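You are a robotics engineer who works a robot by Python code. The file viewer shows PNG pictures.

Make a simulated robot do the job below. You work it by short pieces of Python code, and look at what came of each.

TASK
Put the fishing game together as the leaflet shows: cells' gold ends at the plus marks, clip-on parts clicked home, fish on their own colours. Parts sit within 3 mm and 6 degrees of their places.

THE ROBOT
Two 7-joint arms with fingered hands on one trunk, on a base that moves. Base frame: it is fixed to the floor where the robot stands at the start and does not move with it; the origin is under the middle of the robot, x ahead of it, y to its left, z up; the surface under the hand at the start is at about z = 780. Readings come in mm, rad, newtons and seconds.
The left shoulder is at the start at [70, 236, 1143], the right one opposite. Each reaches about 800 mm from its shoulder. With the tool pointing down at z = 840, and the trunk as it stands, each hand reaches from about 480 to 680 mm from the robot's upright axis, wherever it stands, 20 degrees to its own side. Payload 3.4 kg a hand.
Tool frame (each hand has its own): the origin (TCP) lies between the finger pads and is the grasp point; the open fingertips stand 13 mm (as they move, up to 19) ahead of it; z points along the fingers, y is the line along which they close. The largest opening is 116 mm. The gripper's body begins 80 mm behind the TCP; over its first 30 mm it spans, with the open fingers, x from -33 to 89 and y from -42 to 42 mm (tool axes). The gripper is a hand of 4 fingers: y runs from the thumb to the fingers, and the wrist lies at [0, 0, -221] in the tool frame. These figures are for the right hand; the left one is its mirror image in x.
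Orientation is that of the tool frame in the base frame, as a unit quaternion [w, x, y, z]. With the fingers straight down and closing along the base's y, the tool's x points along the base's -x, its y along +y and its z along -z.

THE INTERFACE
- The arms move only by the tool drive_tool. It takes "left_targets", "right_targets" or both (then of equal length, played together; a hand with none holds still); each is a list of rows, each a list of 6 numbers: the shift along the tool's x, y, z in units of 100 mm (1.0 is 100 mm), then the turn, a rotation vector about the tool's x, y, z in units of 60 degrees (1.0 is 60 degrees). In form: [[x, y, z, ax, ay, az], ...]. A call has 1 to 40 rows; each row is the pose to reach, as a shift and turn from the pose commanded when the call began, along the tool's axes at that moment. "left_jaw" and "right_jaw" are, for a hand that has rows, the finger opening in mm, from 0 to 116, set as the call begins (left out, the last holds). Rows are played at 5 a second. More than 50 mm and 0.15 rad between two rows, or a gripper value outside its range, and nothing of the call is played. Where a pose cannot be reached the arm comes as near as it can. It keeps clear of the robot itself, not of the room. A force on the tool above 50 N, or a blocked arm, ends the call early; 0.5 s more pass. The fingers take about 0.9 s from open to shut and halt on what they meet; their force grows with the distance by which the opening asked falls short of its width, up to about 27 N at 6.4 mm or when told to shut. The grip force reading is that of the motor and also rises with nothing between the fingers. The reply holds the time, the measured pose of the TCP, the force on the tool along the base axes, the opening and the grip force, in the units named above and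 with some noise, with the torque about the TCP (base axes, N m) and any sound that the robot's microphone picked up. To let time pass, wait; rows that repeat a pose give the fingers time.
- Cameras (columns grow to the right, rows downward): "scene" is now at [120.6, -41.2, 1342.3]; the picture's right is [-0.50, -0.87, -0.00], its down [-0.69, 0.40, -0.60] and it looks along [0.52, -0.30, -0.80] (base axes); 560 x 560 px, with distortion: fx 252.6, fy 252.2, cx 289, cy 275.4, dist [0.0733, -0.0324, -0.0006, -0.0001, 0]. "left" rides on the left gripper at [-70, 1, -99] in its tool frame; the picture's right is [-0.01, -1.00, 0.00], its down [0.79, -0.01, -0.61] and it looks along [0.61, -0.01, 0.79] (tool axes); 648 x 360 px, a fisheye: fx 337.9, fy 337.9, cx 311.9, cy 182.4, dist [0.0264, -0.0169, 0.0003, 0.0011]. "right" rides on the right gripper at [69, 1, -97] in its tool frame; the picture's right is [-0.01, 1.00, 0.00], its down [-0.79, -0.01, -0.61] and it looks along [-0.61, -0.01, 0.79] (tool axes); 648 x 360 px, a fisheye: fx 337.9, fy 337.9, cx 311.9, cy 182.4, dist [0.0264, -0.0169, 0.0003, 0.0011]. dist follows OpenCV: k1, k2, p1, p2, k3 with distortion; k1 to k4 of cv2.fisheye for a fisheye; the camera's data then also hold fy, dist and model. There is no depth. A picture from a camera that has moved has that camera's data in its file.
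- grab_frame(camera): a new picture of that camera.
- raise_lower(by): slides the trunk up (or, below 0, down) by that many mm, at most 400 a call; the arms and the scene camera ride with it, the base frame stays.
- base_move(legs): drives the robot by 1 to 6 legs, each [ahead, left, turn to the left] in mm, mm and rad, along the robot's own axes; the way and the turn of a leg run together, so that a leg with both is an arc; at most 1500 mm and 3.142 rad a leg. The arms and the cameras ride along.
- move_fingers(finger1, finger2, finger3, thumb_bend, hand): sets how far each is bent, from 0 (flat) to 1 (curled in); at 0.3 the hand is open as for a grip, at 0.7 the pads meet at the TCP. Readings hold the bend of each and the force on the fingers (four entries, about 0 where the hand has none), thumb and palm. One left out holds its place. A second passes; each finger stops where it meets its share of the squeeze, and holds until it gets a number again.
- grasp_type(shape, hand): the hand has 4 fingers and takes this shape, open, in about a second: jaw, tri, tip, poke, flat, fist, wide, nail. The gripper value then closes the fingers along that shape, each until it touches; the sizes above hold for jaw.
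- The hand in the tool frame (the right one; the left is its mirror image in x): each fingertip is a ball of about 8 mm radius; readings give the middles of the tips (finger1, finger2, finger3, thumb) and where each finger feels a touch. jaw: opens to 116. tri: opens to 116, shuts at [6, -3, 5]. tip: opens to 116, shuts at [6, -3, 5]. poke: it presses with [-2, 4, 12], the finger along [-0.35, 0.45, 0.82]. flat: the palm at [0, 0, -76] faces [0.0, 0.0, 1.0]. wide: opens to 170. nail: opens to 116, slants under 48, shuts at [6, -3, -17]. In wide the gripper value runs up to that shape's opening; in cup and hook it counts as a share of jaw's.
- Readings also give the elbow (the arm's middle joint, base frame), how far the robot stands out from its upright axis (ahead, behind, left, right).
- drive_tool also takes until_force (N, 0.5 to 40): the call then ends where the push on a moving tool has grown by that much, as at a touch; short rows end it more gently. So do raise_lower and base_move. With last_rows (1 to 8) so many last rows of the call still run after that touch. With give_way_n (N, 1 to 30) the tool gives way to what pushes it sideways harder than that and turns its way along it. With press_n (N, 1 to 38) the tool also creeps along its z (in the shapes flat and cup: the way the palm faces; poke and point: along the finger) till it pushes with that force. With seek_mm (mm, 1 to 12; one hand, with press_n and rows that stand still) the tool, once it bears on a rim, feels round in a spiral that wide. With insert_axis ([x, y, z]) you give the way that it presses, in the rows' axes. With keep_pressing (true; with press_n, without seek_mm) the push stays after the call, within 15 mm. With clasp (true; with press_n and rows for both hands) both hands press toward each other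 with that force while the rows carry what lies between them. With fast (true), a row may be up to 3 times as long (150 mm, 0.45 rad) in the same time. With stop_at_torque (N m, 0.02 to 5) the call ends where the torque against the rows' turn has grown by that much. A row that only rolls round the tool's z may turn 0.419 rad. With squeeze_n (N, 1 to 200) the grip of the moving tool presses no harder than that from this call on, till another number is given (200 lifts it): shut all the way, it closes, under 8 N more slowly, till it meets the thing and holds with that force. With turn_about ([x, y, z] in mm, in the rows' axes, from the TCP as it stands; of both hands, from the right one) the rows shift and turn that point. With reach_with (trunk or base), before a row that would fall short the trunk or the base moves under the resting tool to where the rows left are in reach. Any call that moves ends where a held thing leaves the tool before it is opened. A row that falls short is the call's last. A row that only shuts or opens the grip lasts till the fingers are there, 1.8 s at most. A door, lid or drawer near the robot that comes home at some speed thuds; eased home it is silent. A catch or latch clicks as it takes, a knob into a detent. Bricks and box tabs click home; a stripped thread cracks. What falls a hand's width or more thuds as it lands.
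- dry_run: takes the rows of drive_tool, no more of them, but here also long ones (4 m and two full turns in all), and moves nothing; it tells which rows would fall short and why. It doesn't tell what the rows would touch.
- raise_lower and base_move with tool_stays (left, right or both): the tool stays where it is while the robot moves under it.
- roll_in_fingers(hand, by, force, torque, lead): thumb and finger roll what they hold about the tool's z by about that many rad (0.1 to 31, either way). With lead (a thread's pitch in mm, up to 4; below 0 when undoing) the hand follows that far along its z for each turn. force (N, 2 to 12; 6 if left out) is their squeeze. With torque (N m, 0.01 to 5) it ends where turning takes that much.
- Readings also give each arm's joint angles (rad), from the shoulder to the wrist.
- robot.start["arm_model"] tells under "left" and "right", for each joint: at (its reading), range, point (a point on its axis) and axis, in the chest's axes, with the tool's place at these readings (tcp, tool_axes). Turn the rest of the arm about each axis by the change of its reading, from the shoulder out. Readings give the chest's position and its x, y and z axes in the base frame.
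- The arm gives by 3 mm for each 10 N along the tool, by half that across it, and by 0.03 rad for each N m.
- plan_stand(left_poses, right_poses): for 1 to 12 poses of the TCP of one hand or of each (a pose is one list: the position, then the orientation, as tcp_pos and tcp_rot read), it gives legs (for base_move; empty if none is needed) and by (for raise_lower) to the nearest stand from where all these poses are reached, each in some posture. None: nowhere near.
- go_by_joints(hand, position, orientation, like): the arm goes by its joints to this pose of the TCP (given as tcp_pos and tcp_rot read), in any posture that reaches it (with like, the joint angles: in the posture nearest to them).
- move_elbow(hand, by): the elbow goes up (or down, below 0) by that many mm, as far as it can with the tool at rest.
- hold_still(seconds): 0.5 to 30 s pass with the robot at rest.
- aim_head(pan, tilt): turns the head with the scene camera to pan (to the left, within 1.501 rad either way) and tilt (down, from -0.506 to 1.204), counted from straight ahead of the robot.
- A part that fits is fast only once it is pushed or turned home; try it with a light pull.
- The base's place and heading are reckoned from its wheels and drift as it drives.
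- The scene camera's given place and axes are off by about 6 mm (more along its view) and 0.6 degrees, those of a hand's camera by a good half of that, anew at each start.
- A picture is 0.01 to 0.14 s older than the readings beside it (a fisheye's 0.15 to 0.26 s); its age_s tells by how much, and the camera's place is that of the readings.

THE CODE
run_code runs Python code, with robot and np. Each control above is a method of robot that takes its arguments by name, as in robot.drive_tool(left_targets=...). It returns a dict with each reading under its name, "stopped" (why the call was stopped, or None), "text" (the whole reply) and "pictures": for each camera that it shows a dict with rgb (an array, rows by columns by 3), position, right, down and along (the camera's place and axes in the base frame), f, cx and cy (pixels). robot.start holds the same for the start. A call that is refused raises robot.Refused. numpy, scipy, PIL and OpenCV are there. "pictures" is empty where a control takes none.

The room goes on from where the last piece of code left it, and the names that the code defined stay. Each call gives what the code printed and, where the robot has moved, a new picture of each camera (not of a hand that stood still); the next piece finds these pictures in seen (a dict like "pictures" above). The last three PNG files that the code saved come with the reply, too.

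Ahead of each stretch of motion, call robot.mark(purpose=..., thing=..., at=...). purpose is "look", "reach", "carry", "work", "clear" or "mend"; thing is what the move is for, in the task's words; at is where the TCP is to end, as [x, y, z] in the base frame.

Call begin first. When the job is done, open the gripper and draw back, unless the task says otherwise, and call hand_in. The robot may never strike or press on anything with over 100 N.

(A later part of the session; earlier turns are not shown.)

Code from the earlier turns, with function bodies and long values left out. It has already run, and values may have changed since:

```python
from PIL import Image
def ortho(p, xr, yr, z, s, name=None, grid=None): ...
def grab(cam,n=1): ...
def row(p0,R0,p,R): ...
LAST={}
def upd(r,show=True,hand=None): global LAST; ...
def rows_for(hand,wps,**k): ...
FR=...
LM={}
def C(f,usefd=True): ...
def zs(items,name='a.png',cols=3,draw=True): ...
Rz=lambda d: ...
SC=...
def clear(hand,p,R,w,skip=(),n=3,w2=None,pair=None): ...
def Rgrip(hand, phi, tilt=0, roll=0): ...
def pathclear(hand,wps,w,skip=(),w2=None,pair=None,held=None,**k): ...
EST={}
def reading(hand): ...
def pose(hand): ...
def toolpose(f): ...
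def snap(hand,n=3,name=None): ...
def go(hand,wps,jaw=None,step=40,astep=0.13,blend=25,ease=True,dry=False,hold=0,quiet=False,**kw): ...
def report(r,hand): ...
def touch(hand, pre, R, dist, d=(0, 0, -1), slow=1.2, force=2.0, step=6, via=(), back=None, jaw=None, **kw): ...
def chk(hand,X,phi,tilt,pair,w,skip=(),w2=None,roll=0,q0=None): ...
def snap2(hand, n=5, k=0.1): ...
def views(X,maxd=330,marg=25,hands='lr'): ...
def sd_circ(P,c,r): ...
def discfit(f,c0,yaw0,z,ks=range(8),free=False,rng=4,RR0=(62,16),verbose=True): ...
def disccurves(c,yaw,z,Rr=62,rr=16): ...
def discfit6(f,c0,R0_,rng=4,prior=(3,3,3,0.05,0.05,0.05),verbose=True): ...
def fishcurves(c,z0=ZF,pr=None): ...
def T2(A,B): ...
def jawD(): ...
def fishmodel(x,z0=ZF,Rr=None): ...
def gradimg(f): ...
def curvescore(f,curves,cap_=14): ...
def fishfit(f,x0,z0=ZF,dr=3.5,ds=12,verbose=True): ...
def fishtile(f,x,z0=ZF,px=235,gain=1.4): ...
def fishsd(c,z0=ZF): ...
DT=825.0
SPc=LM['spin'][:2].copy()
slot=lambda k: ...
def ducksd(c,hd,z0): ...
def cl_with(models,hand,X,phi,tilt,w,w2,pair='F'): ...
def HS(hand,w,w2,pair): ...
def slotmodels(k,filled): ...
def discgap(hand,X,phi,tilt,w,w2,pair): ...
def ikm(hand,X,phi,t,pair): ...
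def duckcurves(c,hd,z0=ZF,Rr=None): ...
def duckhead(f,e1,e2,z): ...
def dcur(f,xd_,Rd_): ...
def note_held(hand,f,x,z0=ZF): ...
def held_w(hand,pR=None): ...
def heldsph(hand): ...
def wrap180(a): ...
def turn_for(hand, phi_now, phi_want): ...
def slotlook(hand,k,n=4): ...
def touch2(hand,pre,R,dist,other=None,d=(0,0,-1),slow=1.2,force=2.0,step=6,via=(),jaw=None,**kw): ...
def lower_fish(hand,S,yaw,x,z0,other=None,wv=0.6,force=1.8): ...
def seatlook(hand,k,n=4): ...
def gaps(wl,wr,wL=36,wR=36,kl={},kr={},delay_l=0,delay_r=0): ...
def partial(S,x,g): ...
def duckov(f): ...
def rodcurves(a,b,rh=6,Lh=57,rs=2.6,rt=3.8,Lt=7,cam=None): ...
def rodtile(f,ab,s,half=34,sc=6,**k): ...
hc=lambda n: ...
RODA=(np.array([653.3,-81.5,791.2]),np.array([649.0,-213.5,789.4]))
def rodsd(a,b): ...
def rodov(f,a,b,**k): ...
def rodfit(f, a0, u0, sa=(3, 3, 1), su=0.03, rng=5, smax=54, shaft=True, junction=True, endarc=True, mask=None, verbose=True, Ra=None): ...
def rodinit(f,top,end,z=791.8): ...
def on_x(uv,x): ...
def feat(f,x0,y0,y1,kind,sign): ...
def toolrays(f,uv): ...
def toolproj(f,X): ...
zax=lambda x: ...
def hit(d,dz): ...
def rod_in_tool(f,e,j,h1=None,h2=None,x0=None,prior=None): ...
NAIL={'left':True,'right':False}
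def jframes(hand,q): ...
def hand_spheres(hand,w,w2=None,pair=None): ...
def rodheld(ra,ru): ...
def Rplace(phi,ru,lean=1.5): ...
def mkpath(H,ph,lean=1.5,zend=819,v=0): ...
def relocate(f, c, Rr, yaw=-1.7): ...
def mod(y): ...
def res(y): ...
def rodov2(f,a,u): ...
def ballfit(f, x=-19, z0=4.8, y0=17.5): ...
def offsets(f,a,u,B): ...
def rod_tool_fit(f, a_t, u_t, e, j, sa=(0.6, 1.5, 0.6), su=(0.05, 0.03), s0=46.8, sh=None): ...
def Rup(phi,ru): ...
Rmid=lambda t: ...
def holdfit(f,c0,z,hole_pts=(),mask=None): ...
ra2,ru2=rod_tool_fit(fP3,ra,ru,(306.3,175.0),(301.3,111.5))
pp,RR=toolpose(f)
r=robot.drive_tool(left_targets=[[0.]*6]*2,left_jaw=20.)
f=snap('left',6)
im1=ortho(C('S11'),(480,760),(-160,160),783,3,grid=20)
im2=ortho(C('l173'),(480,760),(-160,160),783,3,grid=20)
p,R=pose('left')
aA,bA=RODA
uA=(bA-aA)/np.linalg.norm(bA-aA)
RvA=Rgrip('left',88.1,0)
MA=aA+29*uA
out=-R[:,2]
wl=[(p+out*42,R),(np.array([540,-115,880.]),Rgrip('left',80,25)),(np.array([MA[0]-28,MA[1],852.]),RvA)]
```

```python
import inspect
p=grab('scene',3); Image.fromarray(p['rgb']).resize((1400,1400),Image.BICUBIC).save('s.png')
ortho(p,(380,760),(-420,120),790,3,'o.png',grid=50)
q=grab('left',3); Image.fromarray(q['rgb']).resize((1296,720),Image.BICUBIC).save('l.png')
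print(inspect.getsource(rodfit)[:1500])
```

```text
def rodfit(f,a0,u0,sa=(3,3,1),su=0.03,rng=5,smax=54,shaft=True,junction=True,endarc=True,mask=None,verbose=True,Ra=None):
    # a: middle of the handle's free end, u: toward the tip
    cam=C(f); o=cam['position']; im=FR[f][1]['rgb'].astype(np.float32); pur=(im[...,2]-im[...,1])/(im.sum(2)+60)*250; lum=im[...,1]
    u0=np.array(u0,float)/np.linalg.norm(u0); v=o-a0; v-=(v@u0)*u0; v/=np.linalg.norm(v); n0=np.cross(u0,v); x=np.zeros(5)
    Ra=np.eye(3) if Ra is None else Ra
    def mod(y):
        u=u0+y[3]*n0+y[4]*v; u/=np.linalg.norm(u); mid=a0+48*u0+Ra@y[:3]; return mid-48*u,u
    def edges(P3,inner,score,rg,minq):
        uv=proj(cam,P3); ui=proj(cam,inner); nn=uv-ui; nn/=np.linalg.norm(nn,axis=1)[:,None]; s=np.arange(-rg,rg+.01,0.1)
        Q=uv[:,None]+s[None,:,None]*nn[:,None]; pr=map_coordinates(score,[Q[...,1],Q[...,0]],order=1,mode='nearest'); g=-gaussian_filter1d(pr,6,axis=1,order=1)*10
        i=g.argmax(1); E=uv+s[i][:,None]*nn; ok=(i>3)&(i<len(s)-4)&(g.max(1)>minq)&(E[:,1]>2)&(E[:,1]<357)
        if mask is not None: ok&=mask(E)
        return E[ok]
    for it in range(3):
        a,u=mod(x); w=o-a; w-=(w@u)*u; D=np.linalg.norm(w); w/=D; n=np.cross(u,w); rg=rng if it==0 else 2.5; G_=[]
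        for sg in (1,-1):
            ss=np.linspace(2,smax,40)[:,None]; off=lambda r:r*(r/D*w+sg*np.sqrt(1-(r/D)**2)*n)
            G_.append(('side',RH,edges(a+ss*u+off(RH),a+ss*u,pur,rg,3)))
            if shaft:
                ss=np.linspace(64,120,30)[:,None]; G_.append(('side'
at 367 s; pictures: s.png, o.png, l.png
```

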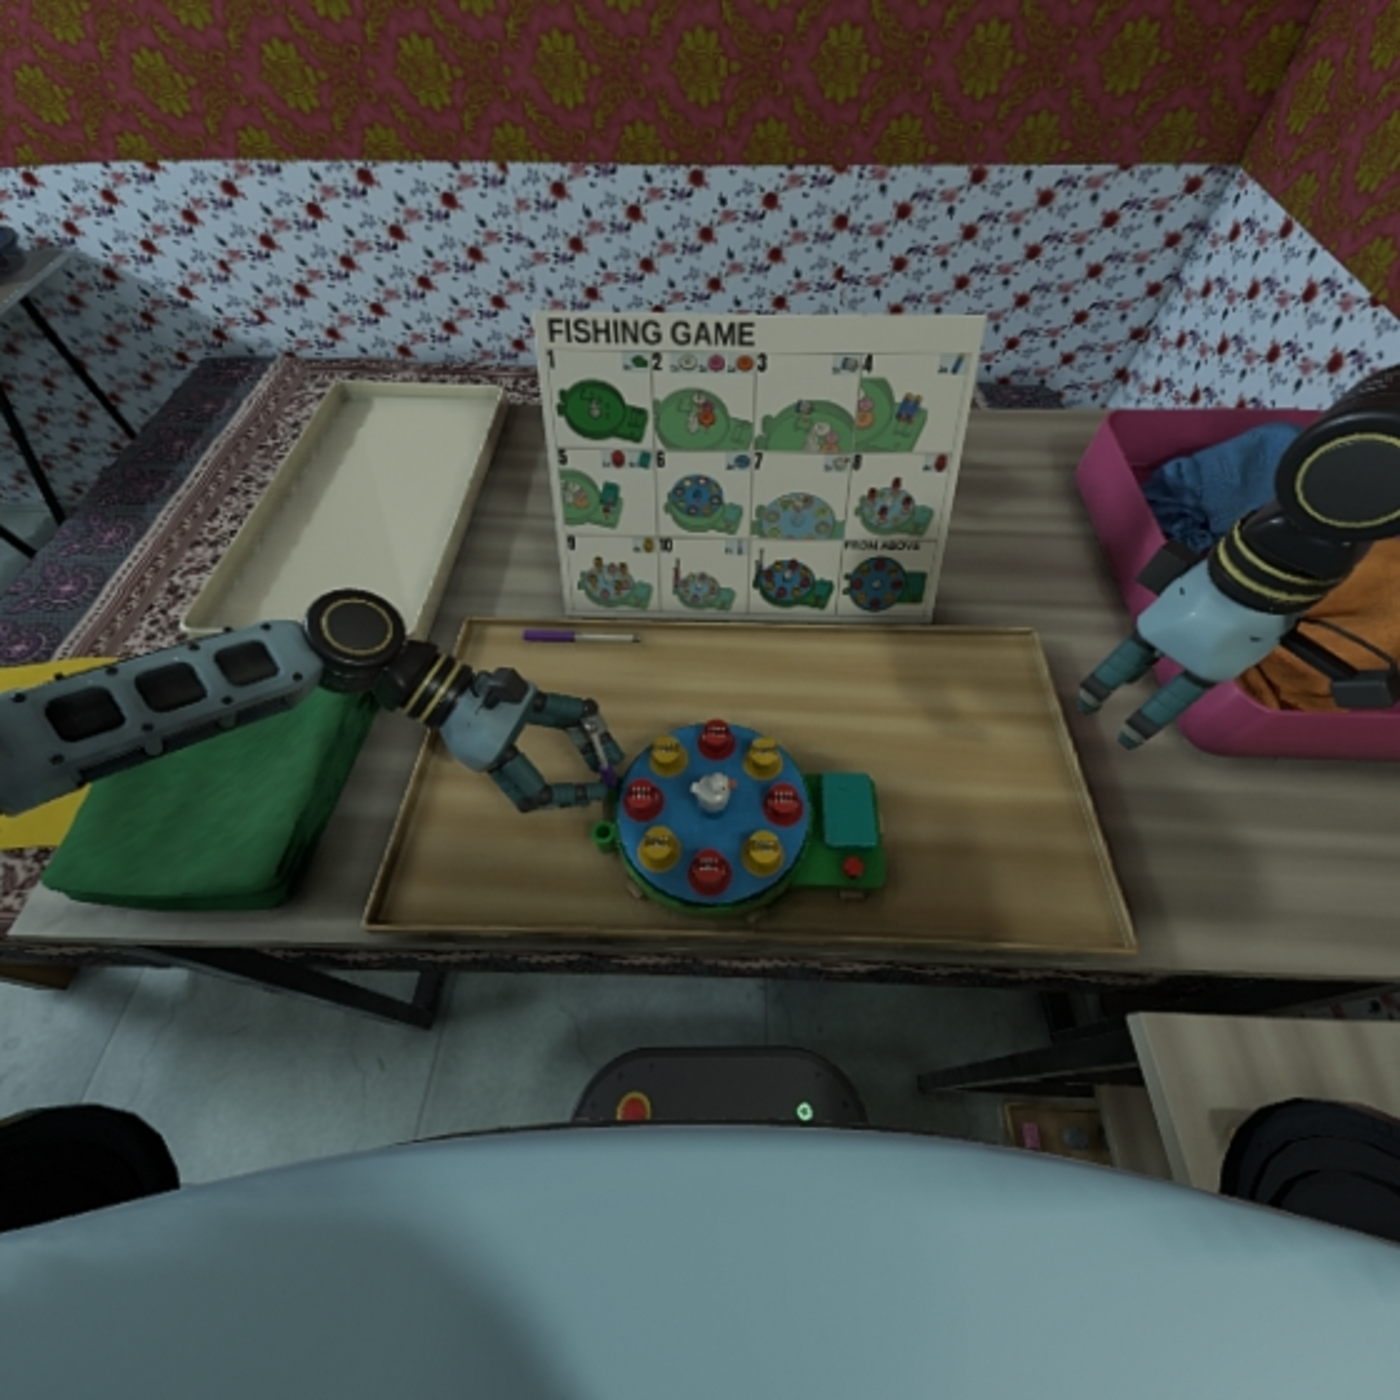

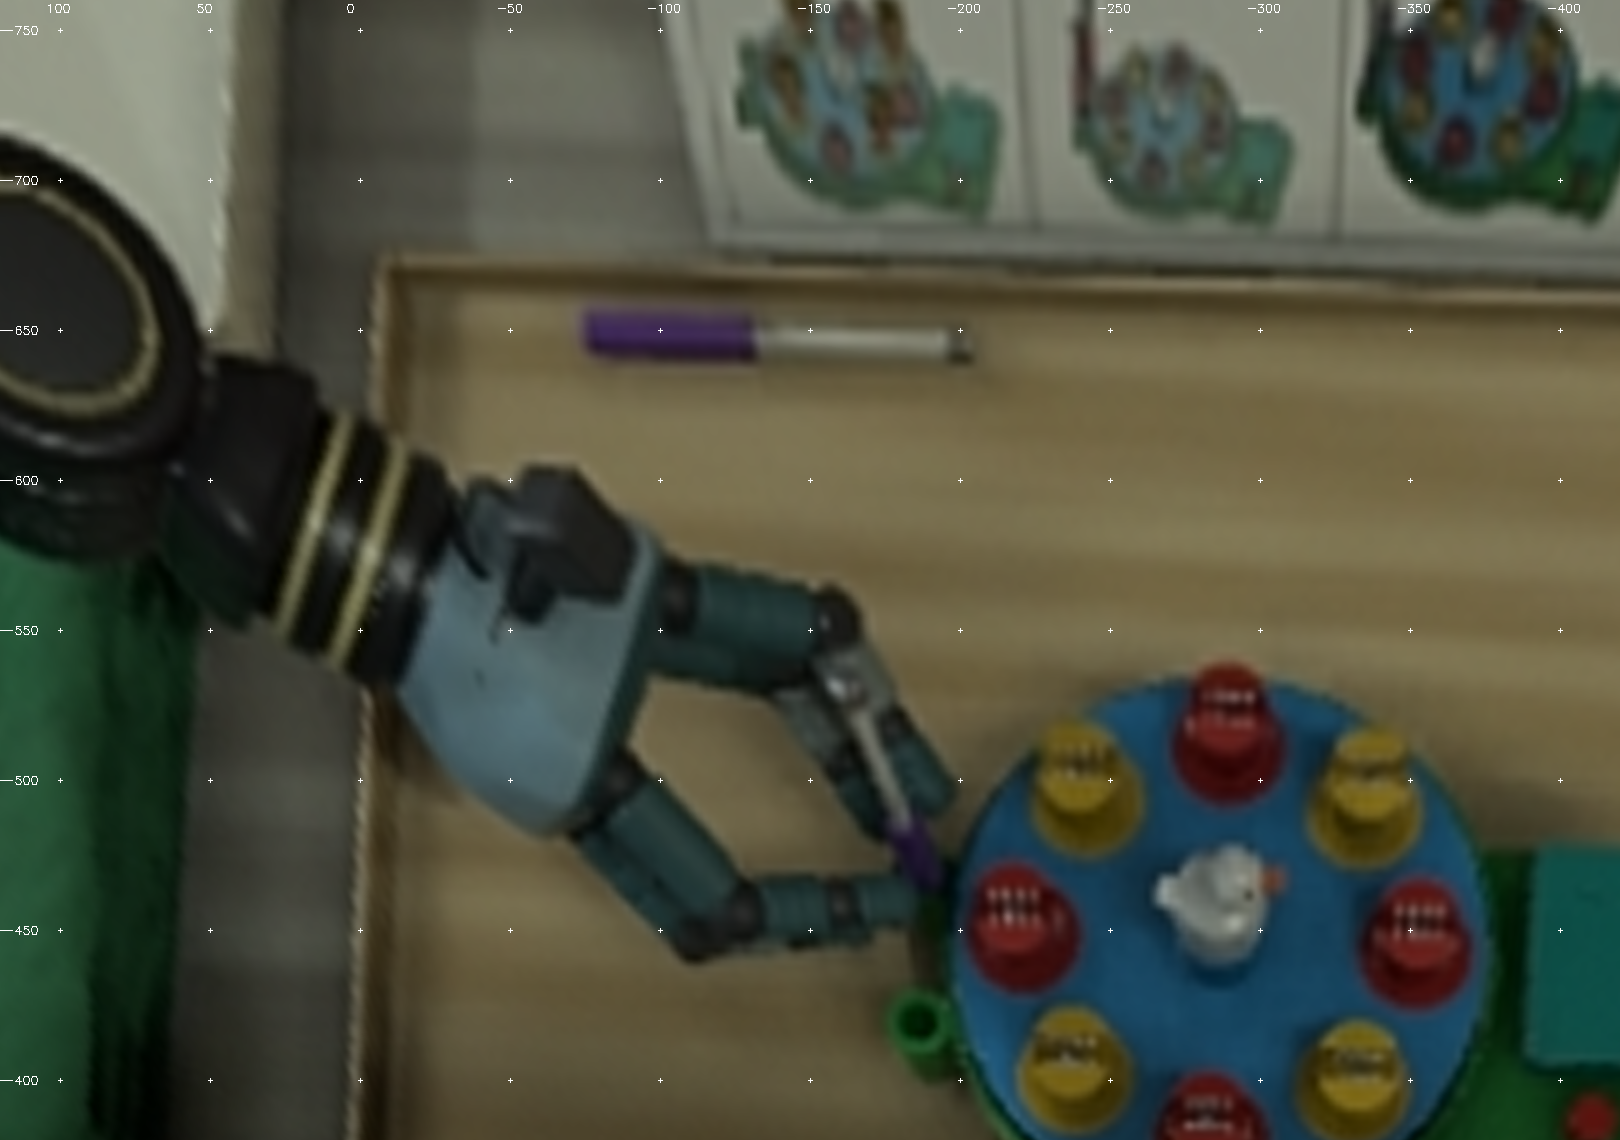

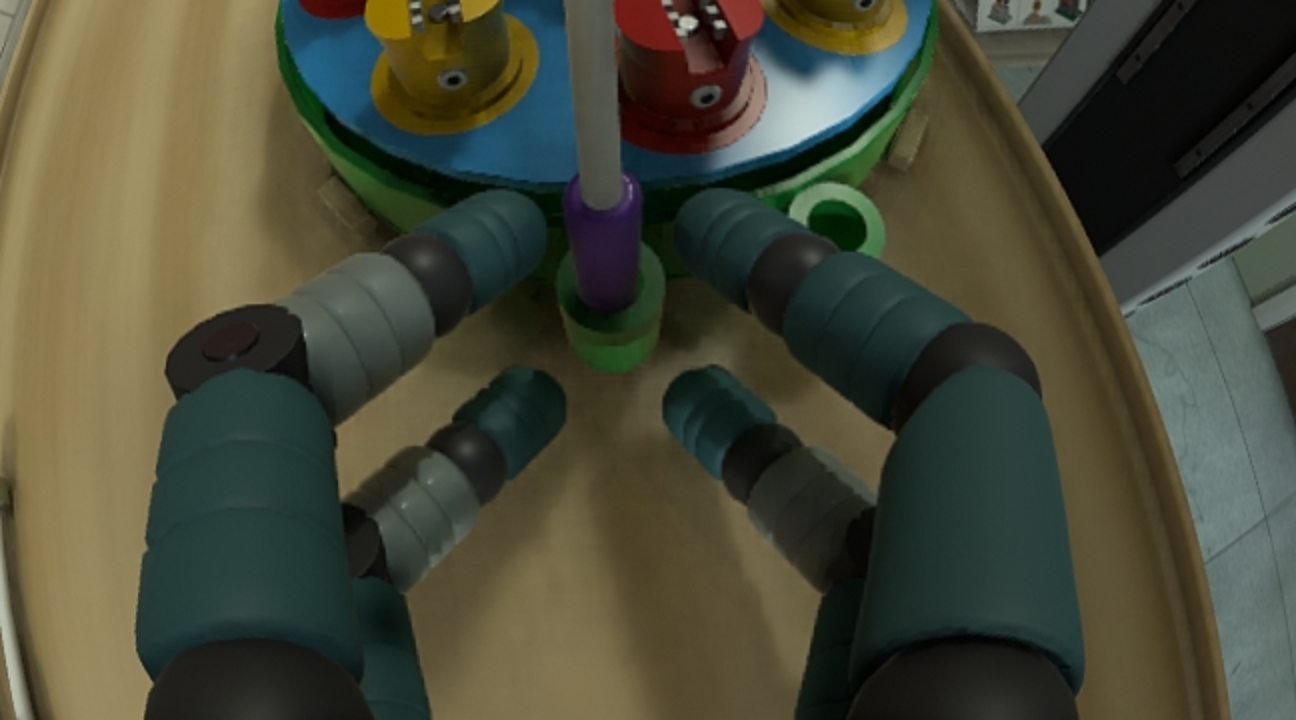

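```python
print(pathclear('left',wl,20,skip=('rodF',),step=34,blend=18))
print(pathclear('left',wl,20,step=34,blend=18))
q0=np.array(LAST['left_joint angles']); print(q0)
NAIL['left']=False
for X,phi,tilt in [((605,-38,800.1),88,-44),((605,-38,800.1),88,-40),((414,-197.1,865),95,53),((414,-197.1,835),95,53)]:
    chk('left',X,phi,tilt,'N',20,skip=('rodA',),q0=q0)
for k in ('wallL','wallF'):
    P=np.array([[605,y,797.] for y in np.arange(-22,-4,2.)]) if k=='wallL' else np.array([[x,-110,797.] for x in np.arange(664,682,2.)])
    print(k,SC[k](P).round(1))
```

```text
[(13.3, 'floor', 'tipF', [467.0, -178.0, 825.0]), (14.0, 'HF', 'tipF', [467.0, -178.0, 825.0]), (17.3, 'disc', 'tipN', [467.0, -178.0, 825.0]), (19.4, 'rim', 'tipN', [467.0, -178.0, 825.0])]
[(4.2, 'rodF', 'tipN', [467.0, -178.0, 825.0]), (13.3, 'floor', 'tipF', [467.0, -178.0, 825.0]), (14.0, 'HF', 'tipF', [467.0, -178.0, 825.0]), (17.3, 'disc', 'tipN', [467.0, -178.0, 825.0])]
[ 1.01  1.03 -1.48  1.73  2.23 -1.01 -0.04]
left N phi 88 tilt -44 [(6.6, 'floor', 'tipN'), (14.7, 'wallL', 'tipN'), (28.1, 'wallF', 'proxN')] ik 0.28 [ 1.48  0.37 -2.    1.27  1.16 -1.73  0.96]
left N phi 88 tilt -40 [(6.6, 'floor', 'tipN'), (14.7, 'wallL', 'tipN'), (29.5, 'wallF', 'proxN')] ik 0.31 [ 1.48  0.42 -1.96  1.31  1.17 -1.69  0.94]
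left N phi 95 tilt 53 [(15.2, 'rodF', 'midN'), (19.7, 'HN', 'tipF'), (20.8, 's2', 'tipN')] ik 0.26 [ 0.84  1.39 -1.42  2.25  1.98 -0.56  0.42]
left N phi 95 tilt 53 [(9.5, 'disc', 'tipN'), (10.5, 'HN', 'tipF'), (11.2, 'floor', 'tipF')] ik 0.33 [ 0.77  1.34 -1.42  2.18  1.98 -0.53  0.35]
wallL [ 6.7  4.7  2.7  0.7 -1.  -1.   0.3  2.3  4.3]
wallF [7.2 5.2 3.2 1.2 0.  0.  1.3 3.3 5.3]
at 367 s; pictures: none, as the robot has not moved
```

```python
robot.mark(purpose='reach',thing='second rod',at=[624,-110,852])
r=go('left',wl,step=34,blend=18,dry=True,hold=1)
f=snap('left',3); print(f)
Image.fromarray(FR[f][1]['rgb']).resize((1296,720),Image.BICUBIC).save('l.png')
p=grab('scene',3); ortho(p,(380,760),(-420,120),790,2.5,'o.png',grid=50);
```

```text
t 369.5 left [ 625.5 -110.2  855.1] F [-0.7, -0.8, -0.7] w 18.9 gf 0.0 ff [0.0, 0.1, 0.0, 0.0, 0.0, 0.0]
  rows 12 err [1.14 0.28 3.1 ] [ 0.16 -0.   -0.37] q [1.461, 0.625, -1.639, 1.381, 1.503, -1.426, 0.731]
l180
at 369 s; pictures: scene, left, l.png, o.png
```

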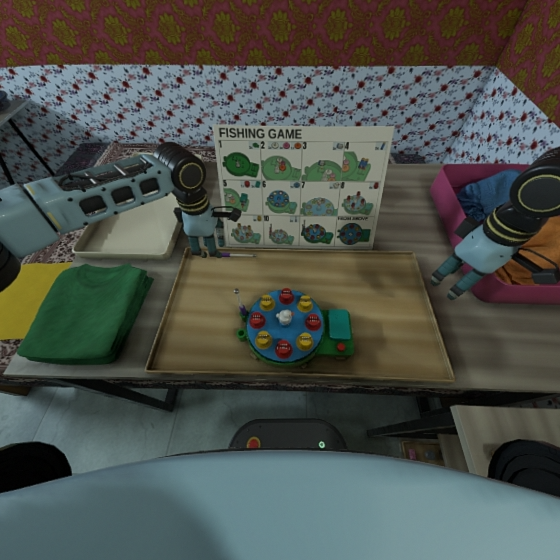

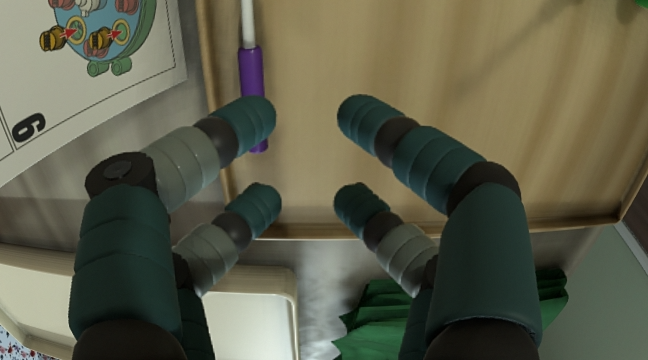

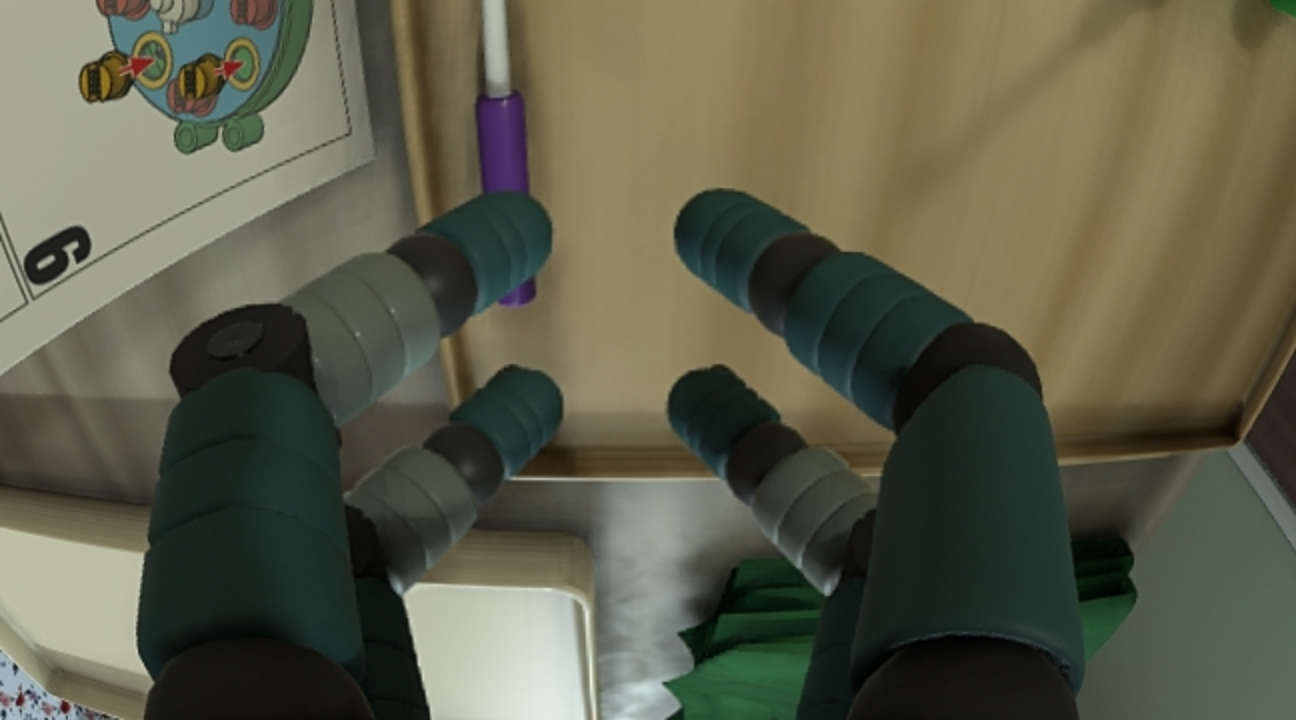

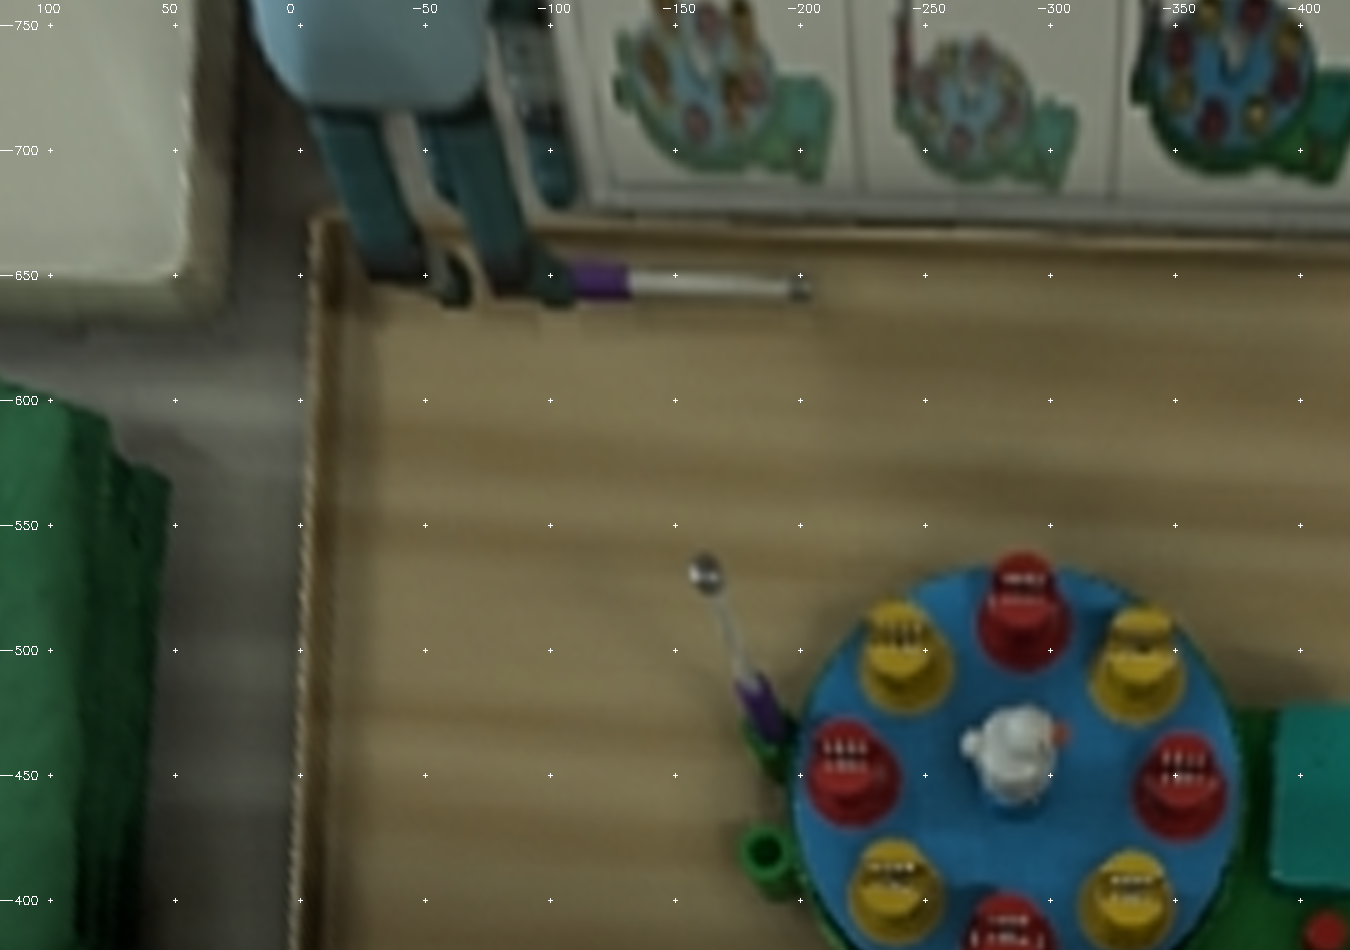

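```python
r=robot.grasp_type(shape='nail',hand='left'); upd(r,show=False); report(r,'left'); NAIL['left']=True
print(r['left_fingertips'])
f=snap('left',4); print(f, pose('left')[0])
Image.fromarray(FR[f][1]['rgb']).resize((1296,720),Image.BICUBIC).save('l.png')
a,u=rodfit(f,aA,uA,sa=(3,3,0.3),su=0.03,shaft=False)
ortho(C(f),(570,700),(-180,40),797,7,'o.png',grid=10);
```

```text
t 370.4 left [ 625.5 -110.3  854.9] F [-0.2, -0.7, 0.4] w 116.2 gf 0.0 ff [0.0, 0.0, 0.1, 0.0, 0.0, 0.1]
[[-19.3, 65.6, 5.2], [18.8, 65.0, 4.9], [18.7, -65.0, 5.0], [-19.3, -64.8, 5.2]]
l181 [ 625.46 -112.06  854.26]
l181 end [655.09 -82.72 789.31] dir [-0.0447, -0.9987, 0.0252] shift [ 1.21 -1.19 -0.03] turn [0.3  2.31]
    side5.8 n40 -0.08 | side5.8 n40 -0.06 | end(0.4, 5.5) n14 0.01 | end(55.7, 2.9) n7 0.05
at 370 s; pictures: scene, left, l.png, o.png
```

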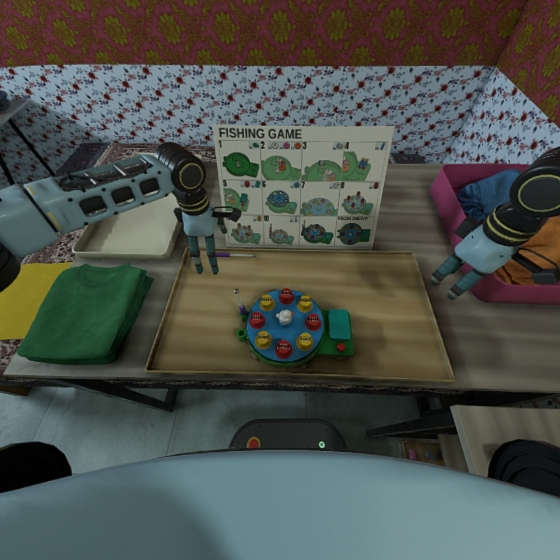

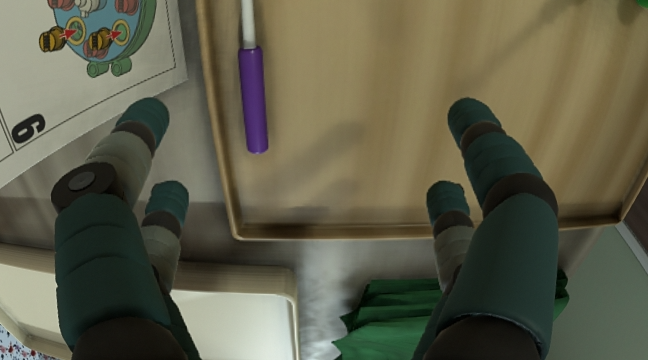

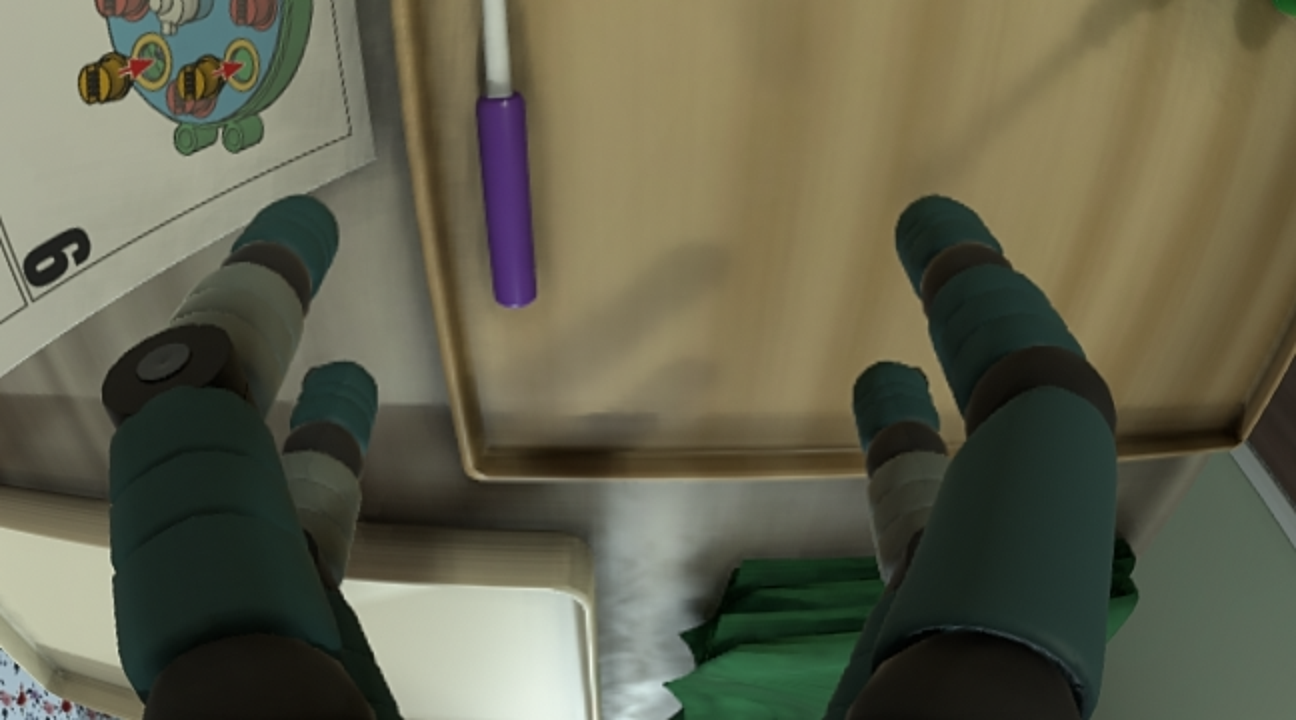

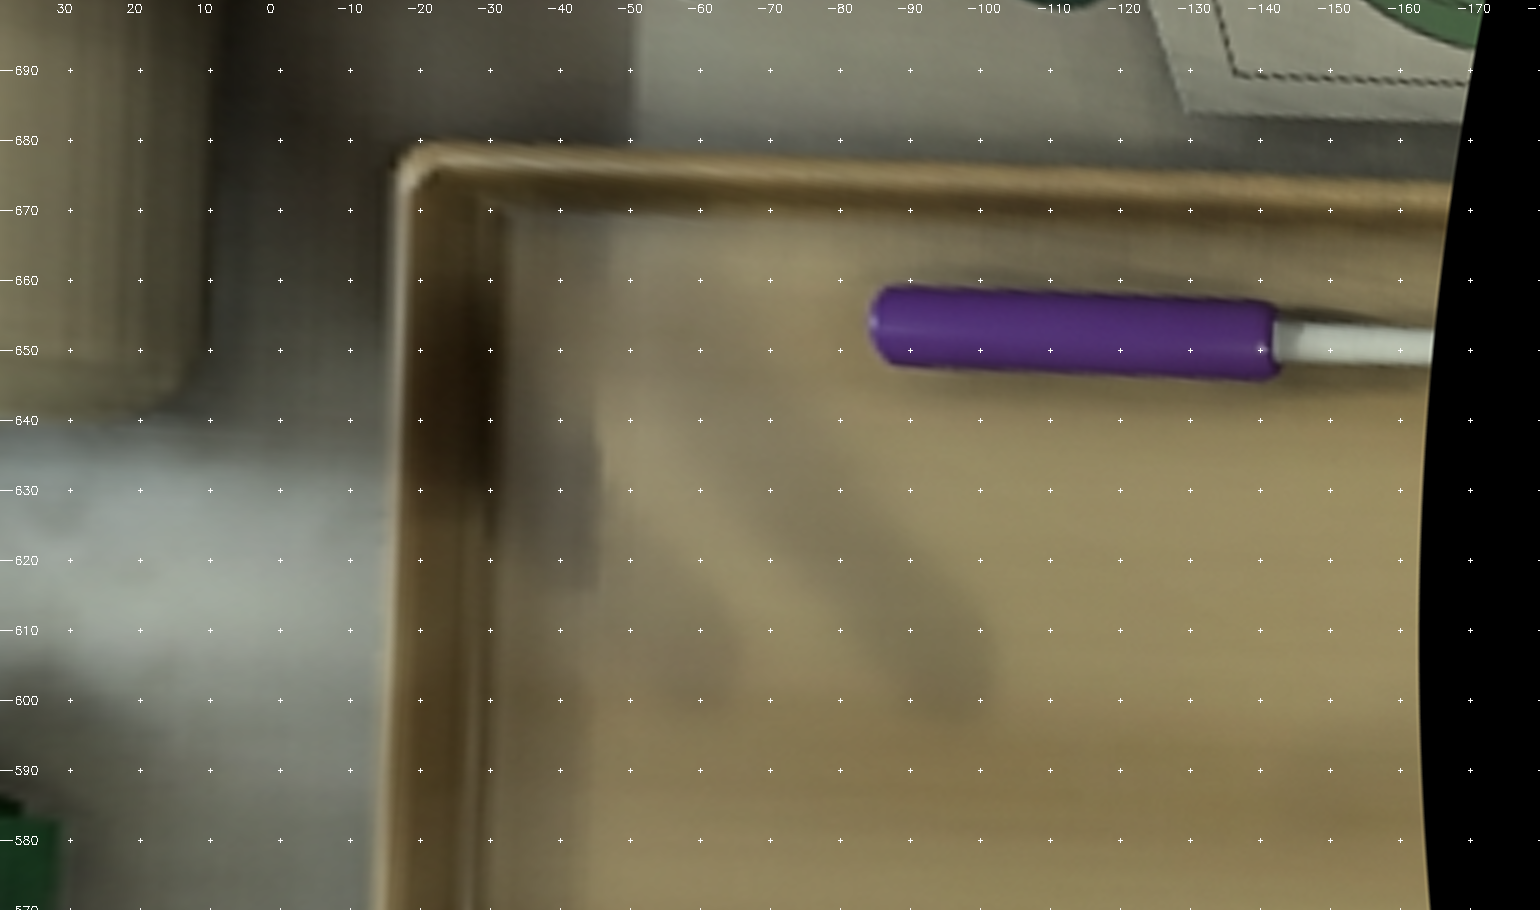

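```python
aA=np.array([654.9,-82.9,791.3]); uA=np.array([-0.040,-0.9992,0]); uA/=np.linalg.norm(uA); nA=np.array([-uA[1],uA[0],0]); print(nA)
MA=aA+29*uA; PHA=np.degrees(np.arctan2(-uA[1],-uA[0])); RvA=Rgrip('left',PHA,0); print(PHA,RvA)
SC['rodA']=rodsd(aA,aA+131*uA)
W=54; yt=(W+16)/2
pc=MA+nA*(9.8-yt)+[0,0,9.8+5]
print(pc)
for w_ in (54,64,74):
    yt_=(w_+16)/2; print(w_,clear('left',MA+nA*(9.8-yt_)+[0,0,14.8],RvA,w_,n=4))
pre=pc+[0,0,11]
print(pathclear('left',[(pre,RvA)],116,step=10)); print(pathclear('left',[(pre,RvA)],W,step=10))
robot.mark(purpose='reach',thing='second rod',at=[round(float(v)) for v in pre])
r=go('left',[(pre,RvA)],jaw=W,step=9,hold=1)
print(r['left_fingertips'])
f=snap('left',4); print(f,pose('left')[0])
Image.fromarray(FR[f][1]['rgb']).resize((1296,720),Image.BICUBIC).save('l.png')
```

```text
[ 1.   -0.04  0.  ]
87.70755795801715 [[ 0.04  1.    0.  ]
 [ 1.   -0.04  0.  ]
 [ 0.    0.   -1.  ]]
[ 628.56 -110.87  806.1 ]
54 [(0.3, 'rodA', 'tipN'), (0.3, 'wallF', 'tipF'), (7.6, 'floor', 'tipN'), (20.5, 'leaflet', 'tipN')]
64 [(0.3, 'rodA', 'tipN'), (0.3, 'wallF', 'tipF'), (7.6, 'floor', 'tipN'), (20.5, 'leaflet', 'tipN')]
74 [(0.3, 'rodA', 'tipN'), (0.3, 'wallF', 'tipF'), (7.6, 'floor', 'tipN'), (20.5, 'leaflet', 'tipN')]
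[(-1.7, 'leaflet', 'tipN', [629.0, -111.0, 817.0]), (17.2, 'wallF', 'tipN', [629.0, -111.0, 817.0]), (18.6, 'floor', 'tipN', [629.0, -111.0, 817.0]), (32.3, 'rodA', 'tipN', [629.0, -111.0, 817.0])]
[(8.7, 'wallF', 'tipF', [629.0, -111.0, 817.0]), (9.4, 'rodA', 'tipN', [629.0, -111.0, 817.0]), (18.6, 'floor', 'tipN', [629.0, -111.0, 817.0]), (25.6, 'leaflet', 'tipN', [629.0, -111.0, 817.0])]
t 372.3 left [ 628.4 -110.2  817.3] F [-0.1, -0.7, -0.3] w 54.6 gf 0.1 ff [0.0, 0.1, 0.1, 0.0, 0.1, 0.0]
  rows 7 err [-0.16  0.67  0.2 ] [ 0.16 -0.    0.02] q [1.414, 0.592, -1.682, 1.318, 1.487, -1.346, 0.709]
[[-18.9, 32.8, -9.3], [18.8, 33.5, -9.1], [19.3, -32.4, -9.1], [-18.8, -32.6, -10.0]]
l182 [ 628.45 -110.85  816.49]
at 372 s; pictures: scene, left, l.png
```

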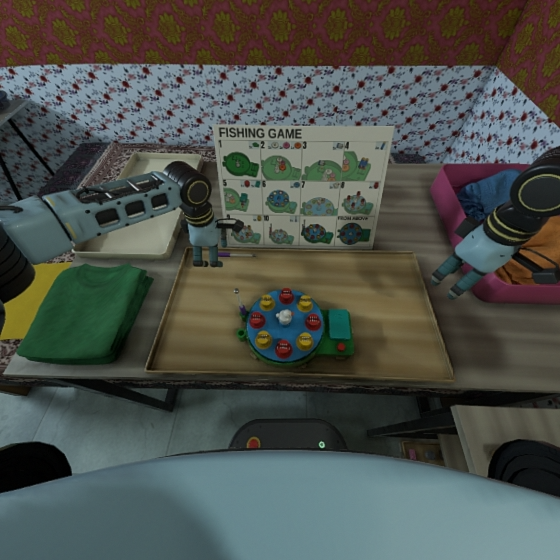

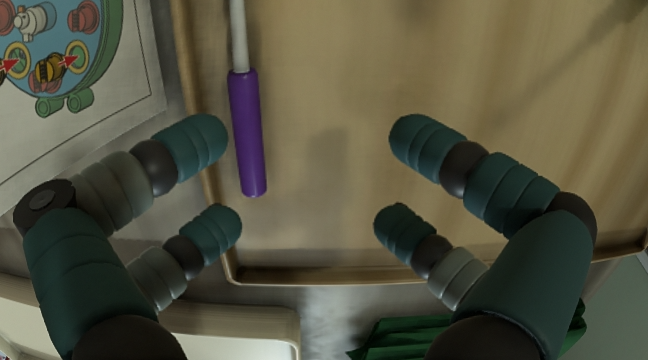

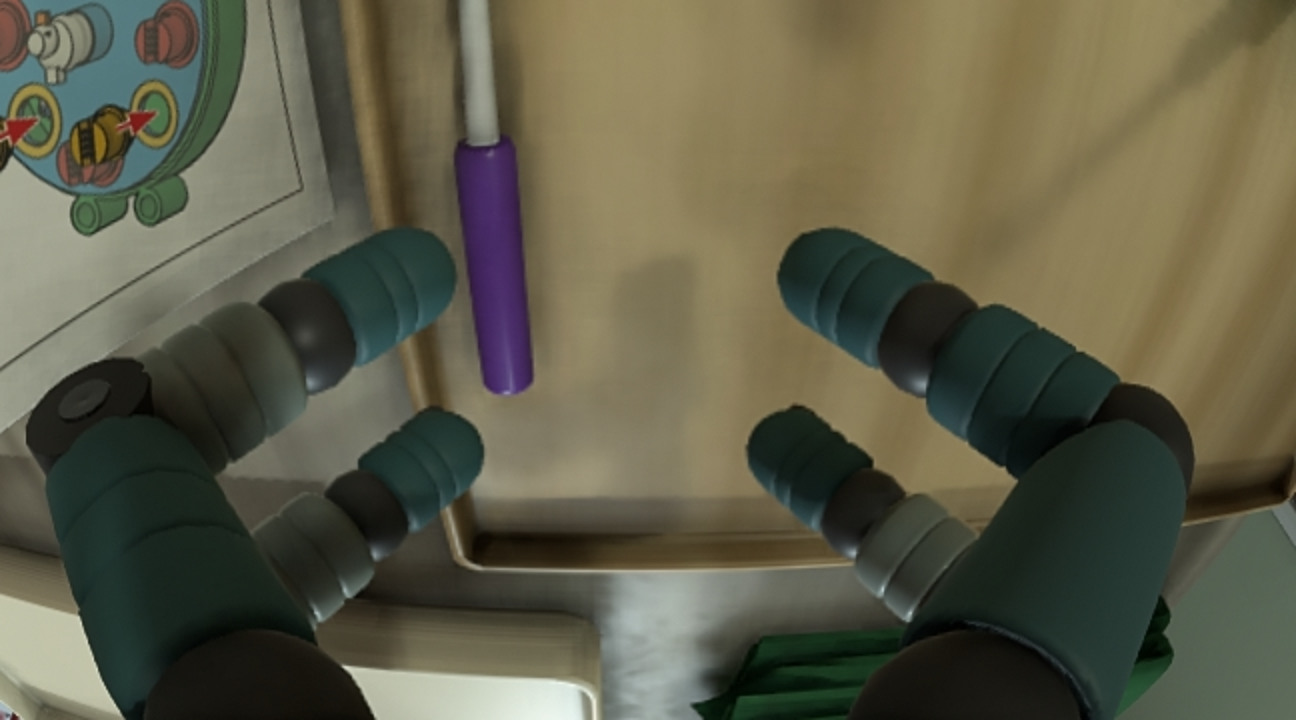

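```python
f='l182'
a,u=rodfit(f,aA,uA,sa=(3,3,0.5),su=0.01,shaft=False)
B=ballfit(f,x=-19,z0=-9.3,y0=32.8); print(B)
pT,RT=toolpose(f)
print('rod in tool',(a+29*u-pT)@RT, u@RT)
o_,d_=toolrays(f,np.array([[154,167.5],[462,169],[44,206]],float))
for d in d_: t=(-19-o_[0])/d[0]; print((o_+t*d).round(1))
i1=ortho(C('l181'),(590,690),(-60,0),797,9,grid=10); i2=ortho(C(f),(590,690),(-60,0),797,9,grid=10)
Image.fromarray(np.hstack([i1,i2])).save('o.png')
ortho(C(f),(630,690),(-170,-60),797,12,'o2.png',grid=10);
```

```text
l182 end [654.57 -82.53 790.25] dir [-0.0447, -0.9989, 0.0129] shift [-0.56  0.39 -0.43] turn [0.11 0.78]
    side5.8 n40 -0.05 | side5.8 n40 -0.05 | end(0.4, 5.5) n14 -0.04 | end(55.7, 2.9) n9 -0.11
[[-19.    32.01  -9.69]
 [-19.   -33.    -9.87]]
rod in tool [ 0.3  24.84 25.84] [-1.   -0.01 -0.01]
[-19.   41.9 -24.6]
[-19.  -42.7 -24.9]
[-19.  71. -42.]
at 372 s; pictures: o.png, o2.png
```

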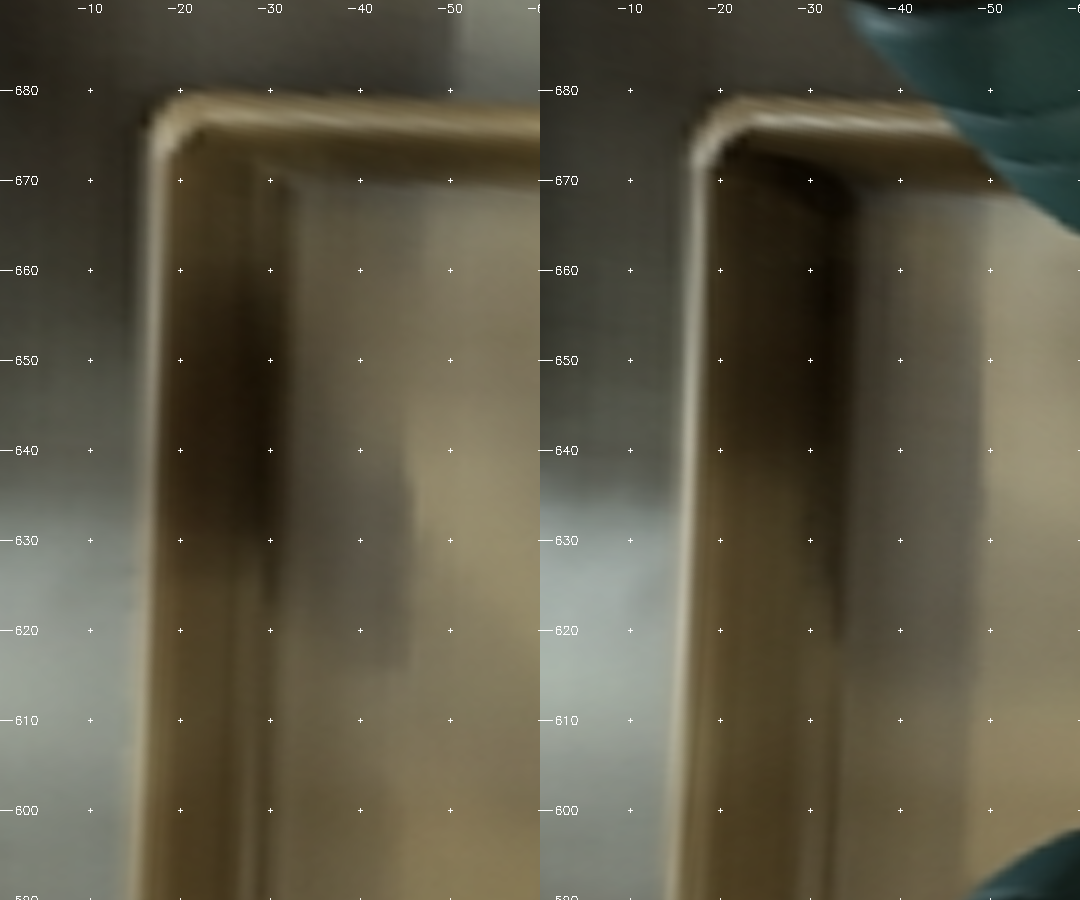

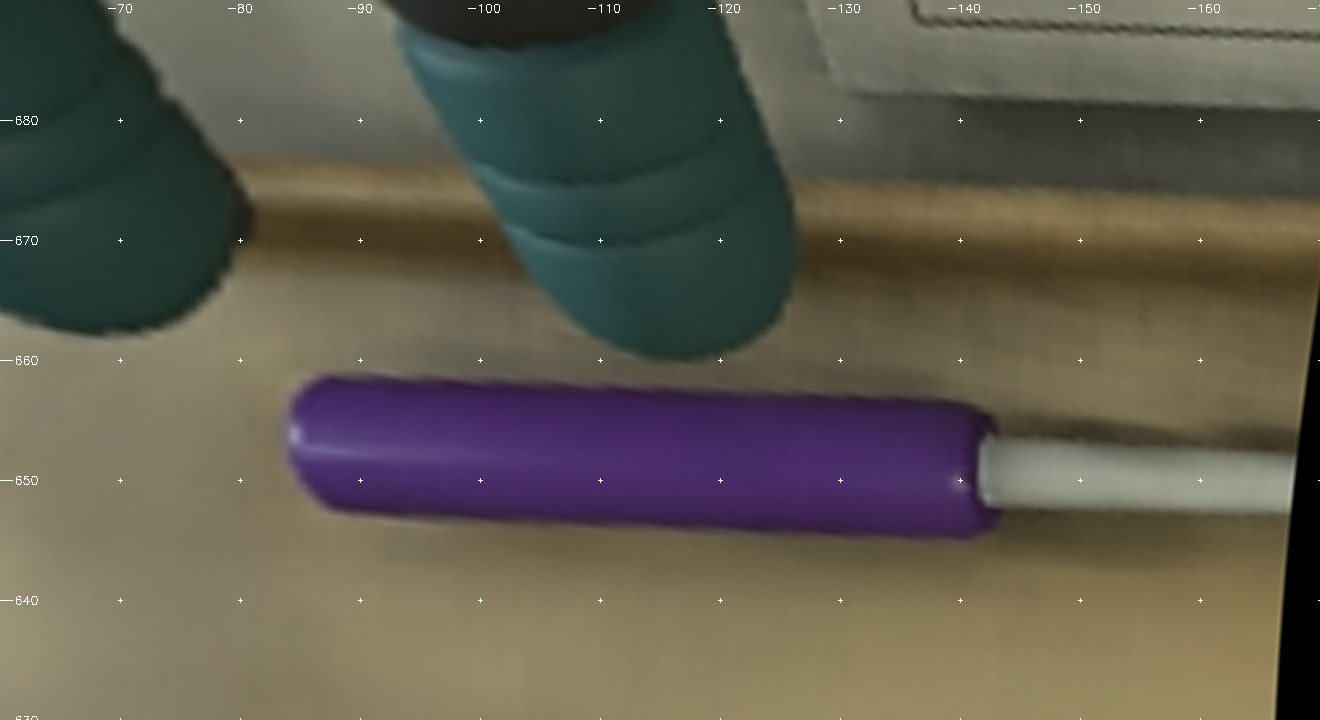

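```python
p0,_=pose('left'); p1=p0+nA*1.2+[0,0,-23.5]
robot.mark(purpose='reach',thing='second rod',at=[round(float(v)) for v in p1])
r=go('left',[(p1,RvA)],step=9)
pe=p1-nA*46
robot.mark(purpose='work',thing='second rod',at=[round(float(v)) for v in pe])
p0,R0=pose('left')
rows=[[float(v) for v in row(p0,R0,p0-nA*d,R0)] for d in (0,2,5,9,14,20,26,32,38,43,46)]
r=robot.drive_tool(left_targets=rows,press_n=2); upd(r,show=False); EST['left']=reading('left'); report(r,'left'); print(r['left_fingertips']); print(r['stopped'])
f=snap('left',4); print(f,pose('left')[0])
Image.fromarray(FR[f][1]['rgb']).resize((1296,720),Image.BICUBIC).save('l.png')
```

```text
t 373.8 left [ 629.5 -109.9  791.9] F [0.3, -0.1, -0.1] w 54.1 gf 0.1 ff [0.0, 0.0, 0.1, 0.0, 0.1, 0.0]
  rows 5 err [-0.15  1.   -1.09] [ 0.16 -0.    0.02] q [1.367, 0.569, -1.688, 1.269, 1.466, -1.306, 0.691]
t 376.7 left [ 583.1 -106.8  787.2] F [0.4, 0.3, 0.9] w 54.1 gf 0.1 ff [0.0, 0.1, 0.0, 0.0, 0.0, 0.0]
[[-18.6, 34.0, -10.4], [18.4, 34.0, -9.1], [18.4, -34.5, -9.4], [-18.8, -32.6, -10.0]]
None
l183 [ 583.   -107.32  786.93]
at 377 s; pictures: scene, left, l.png
```

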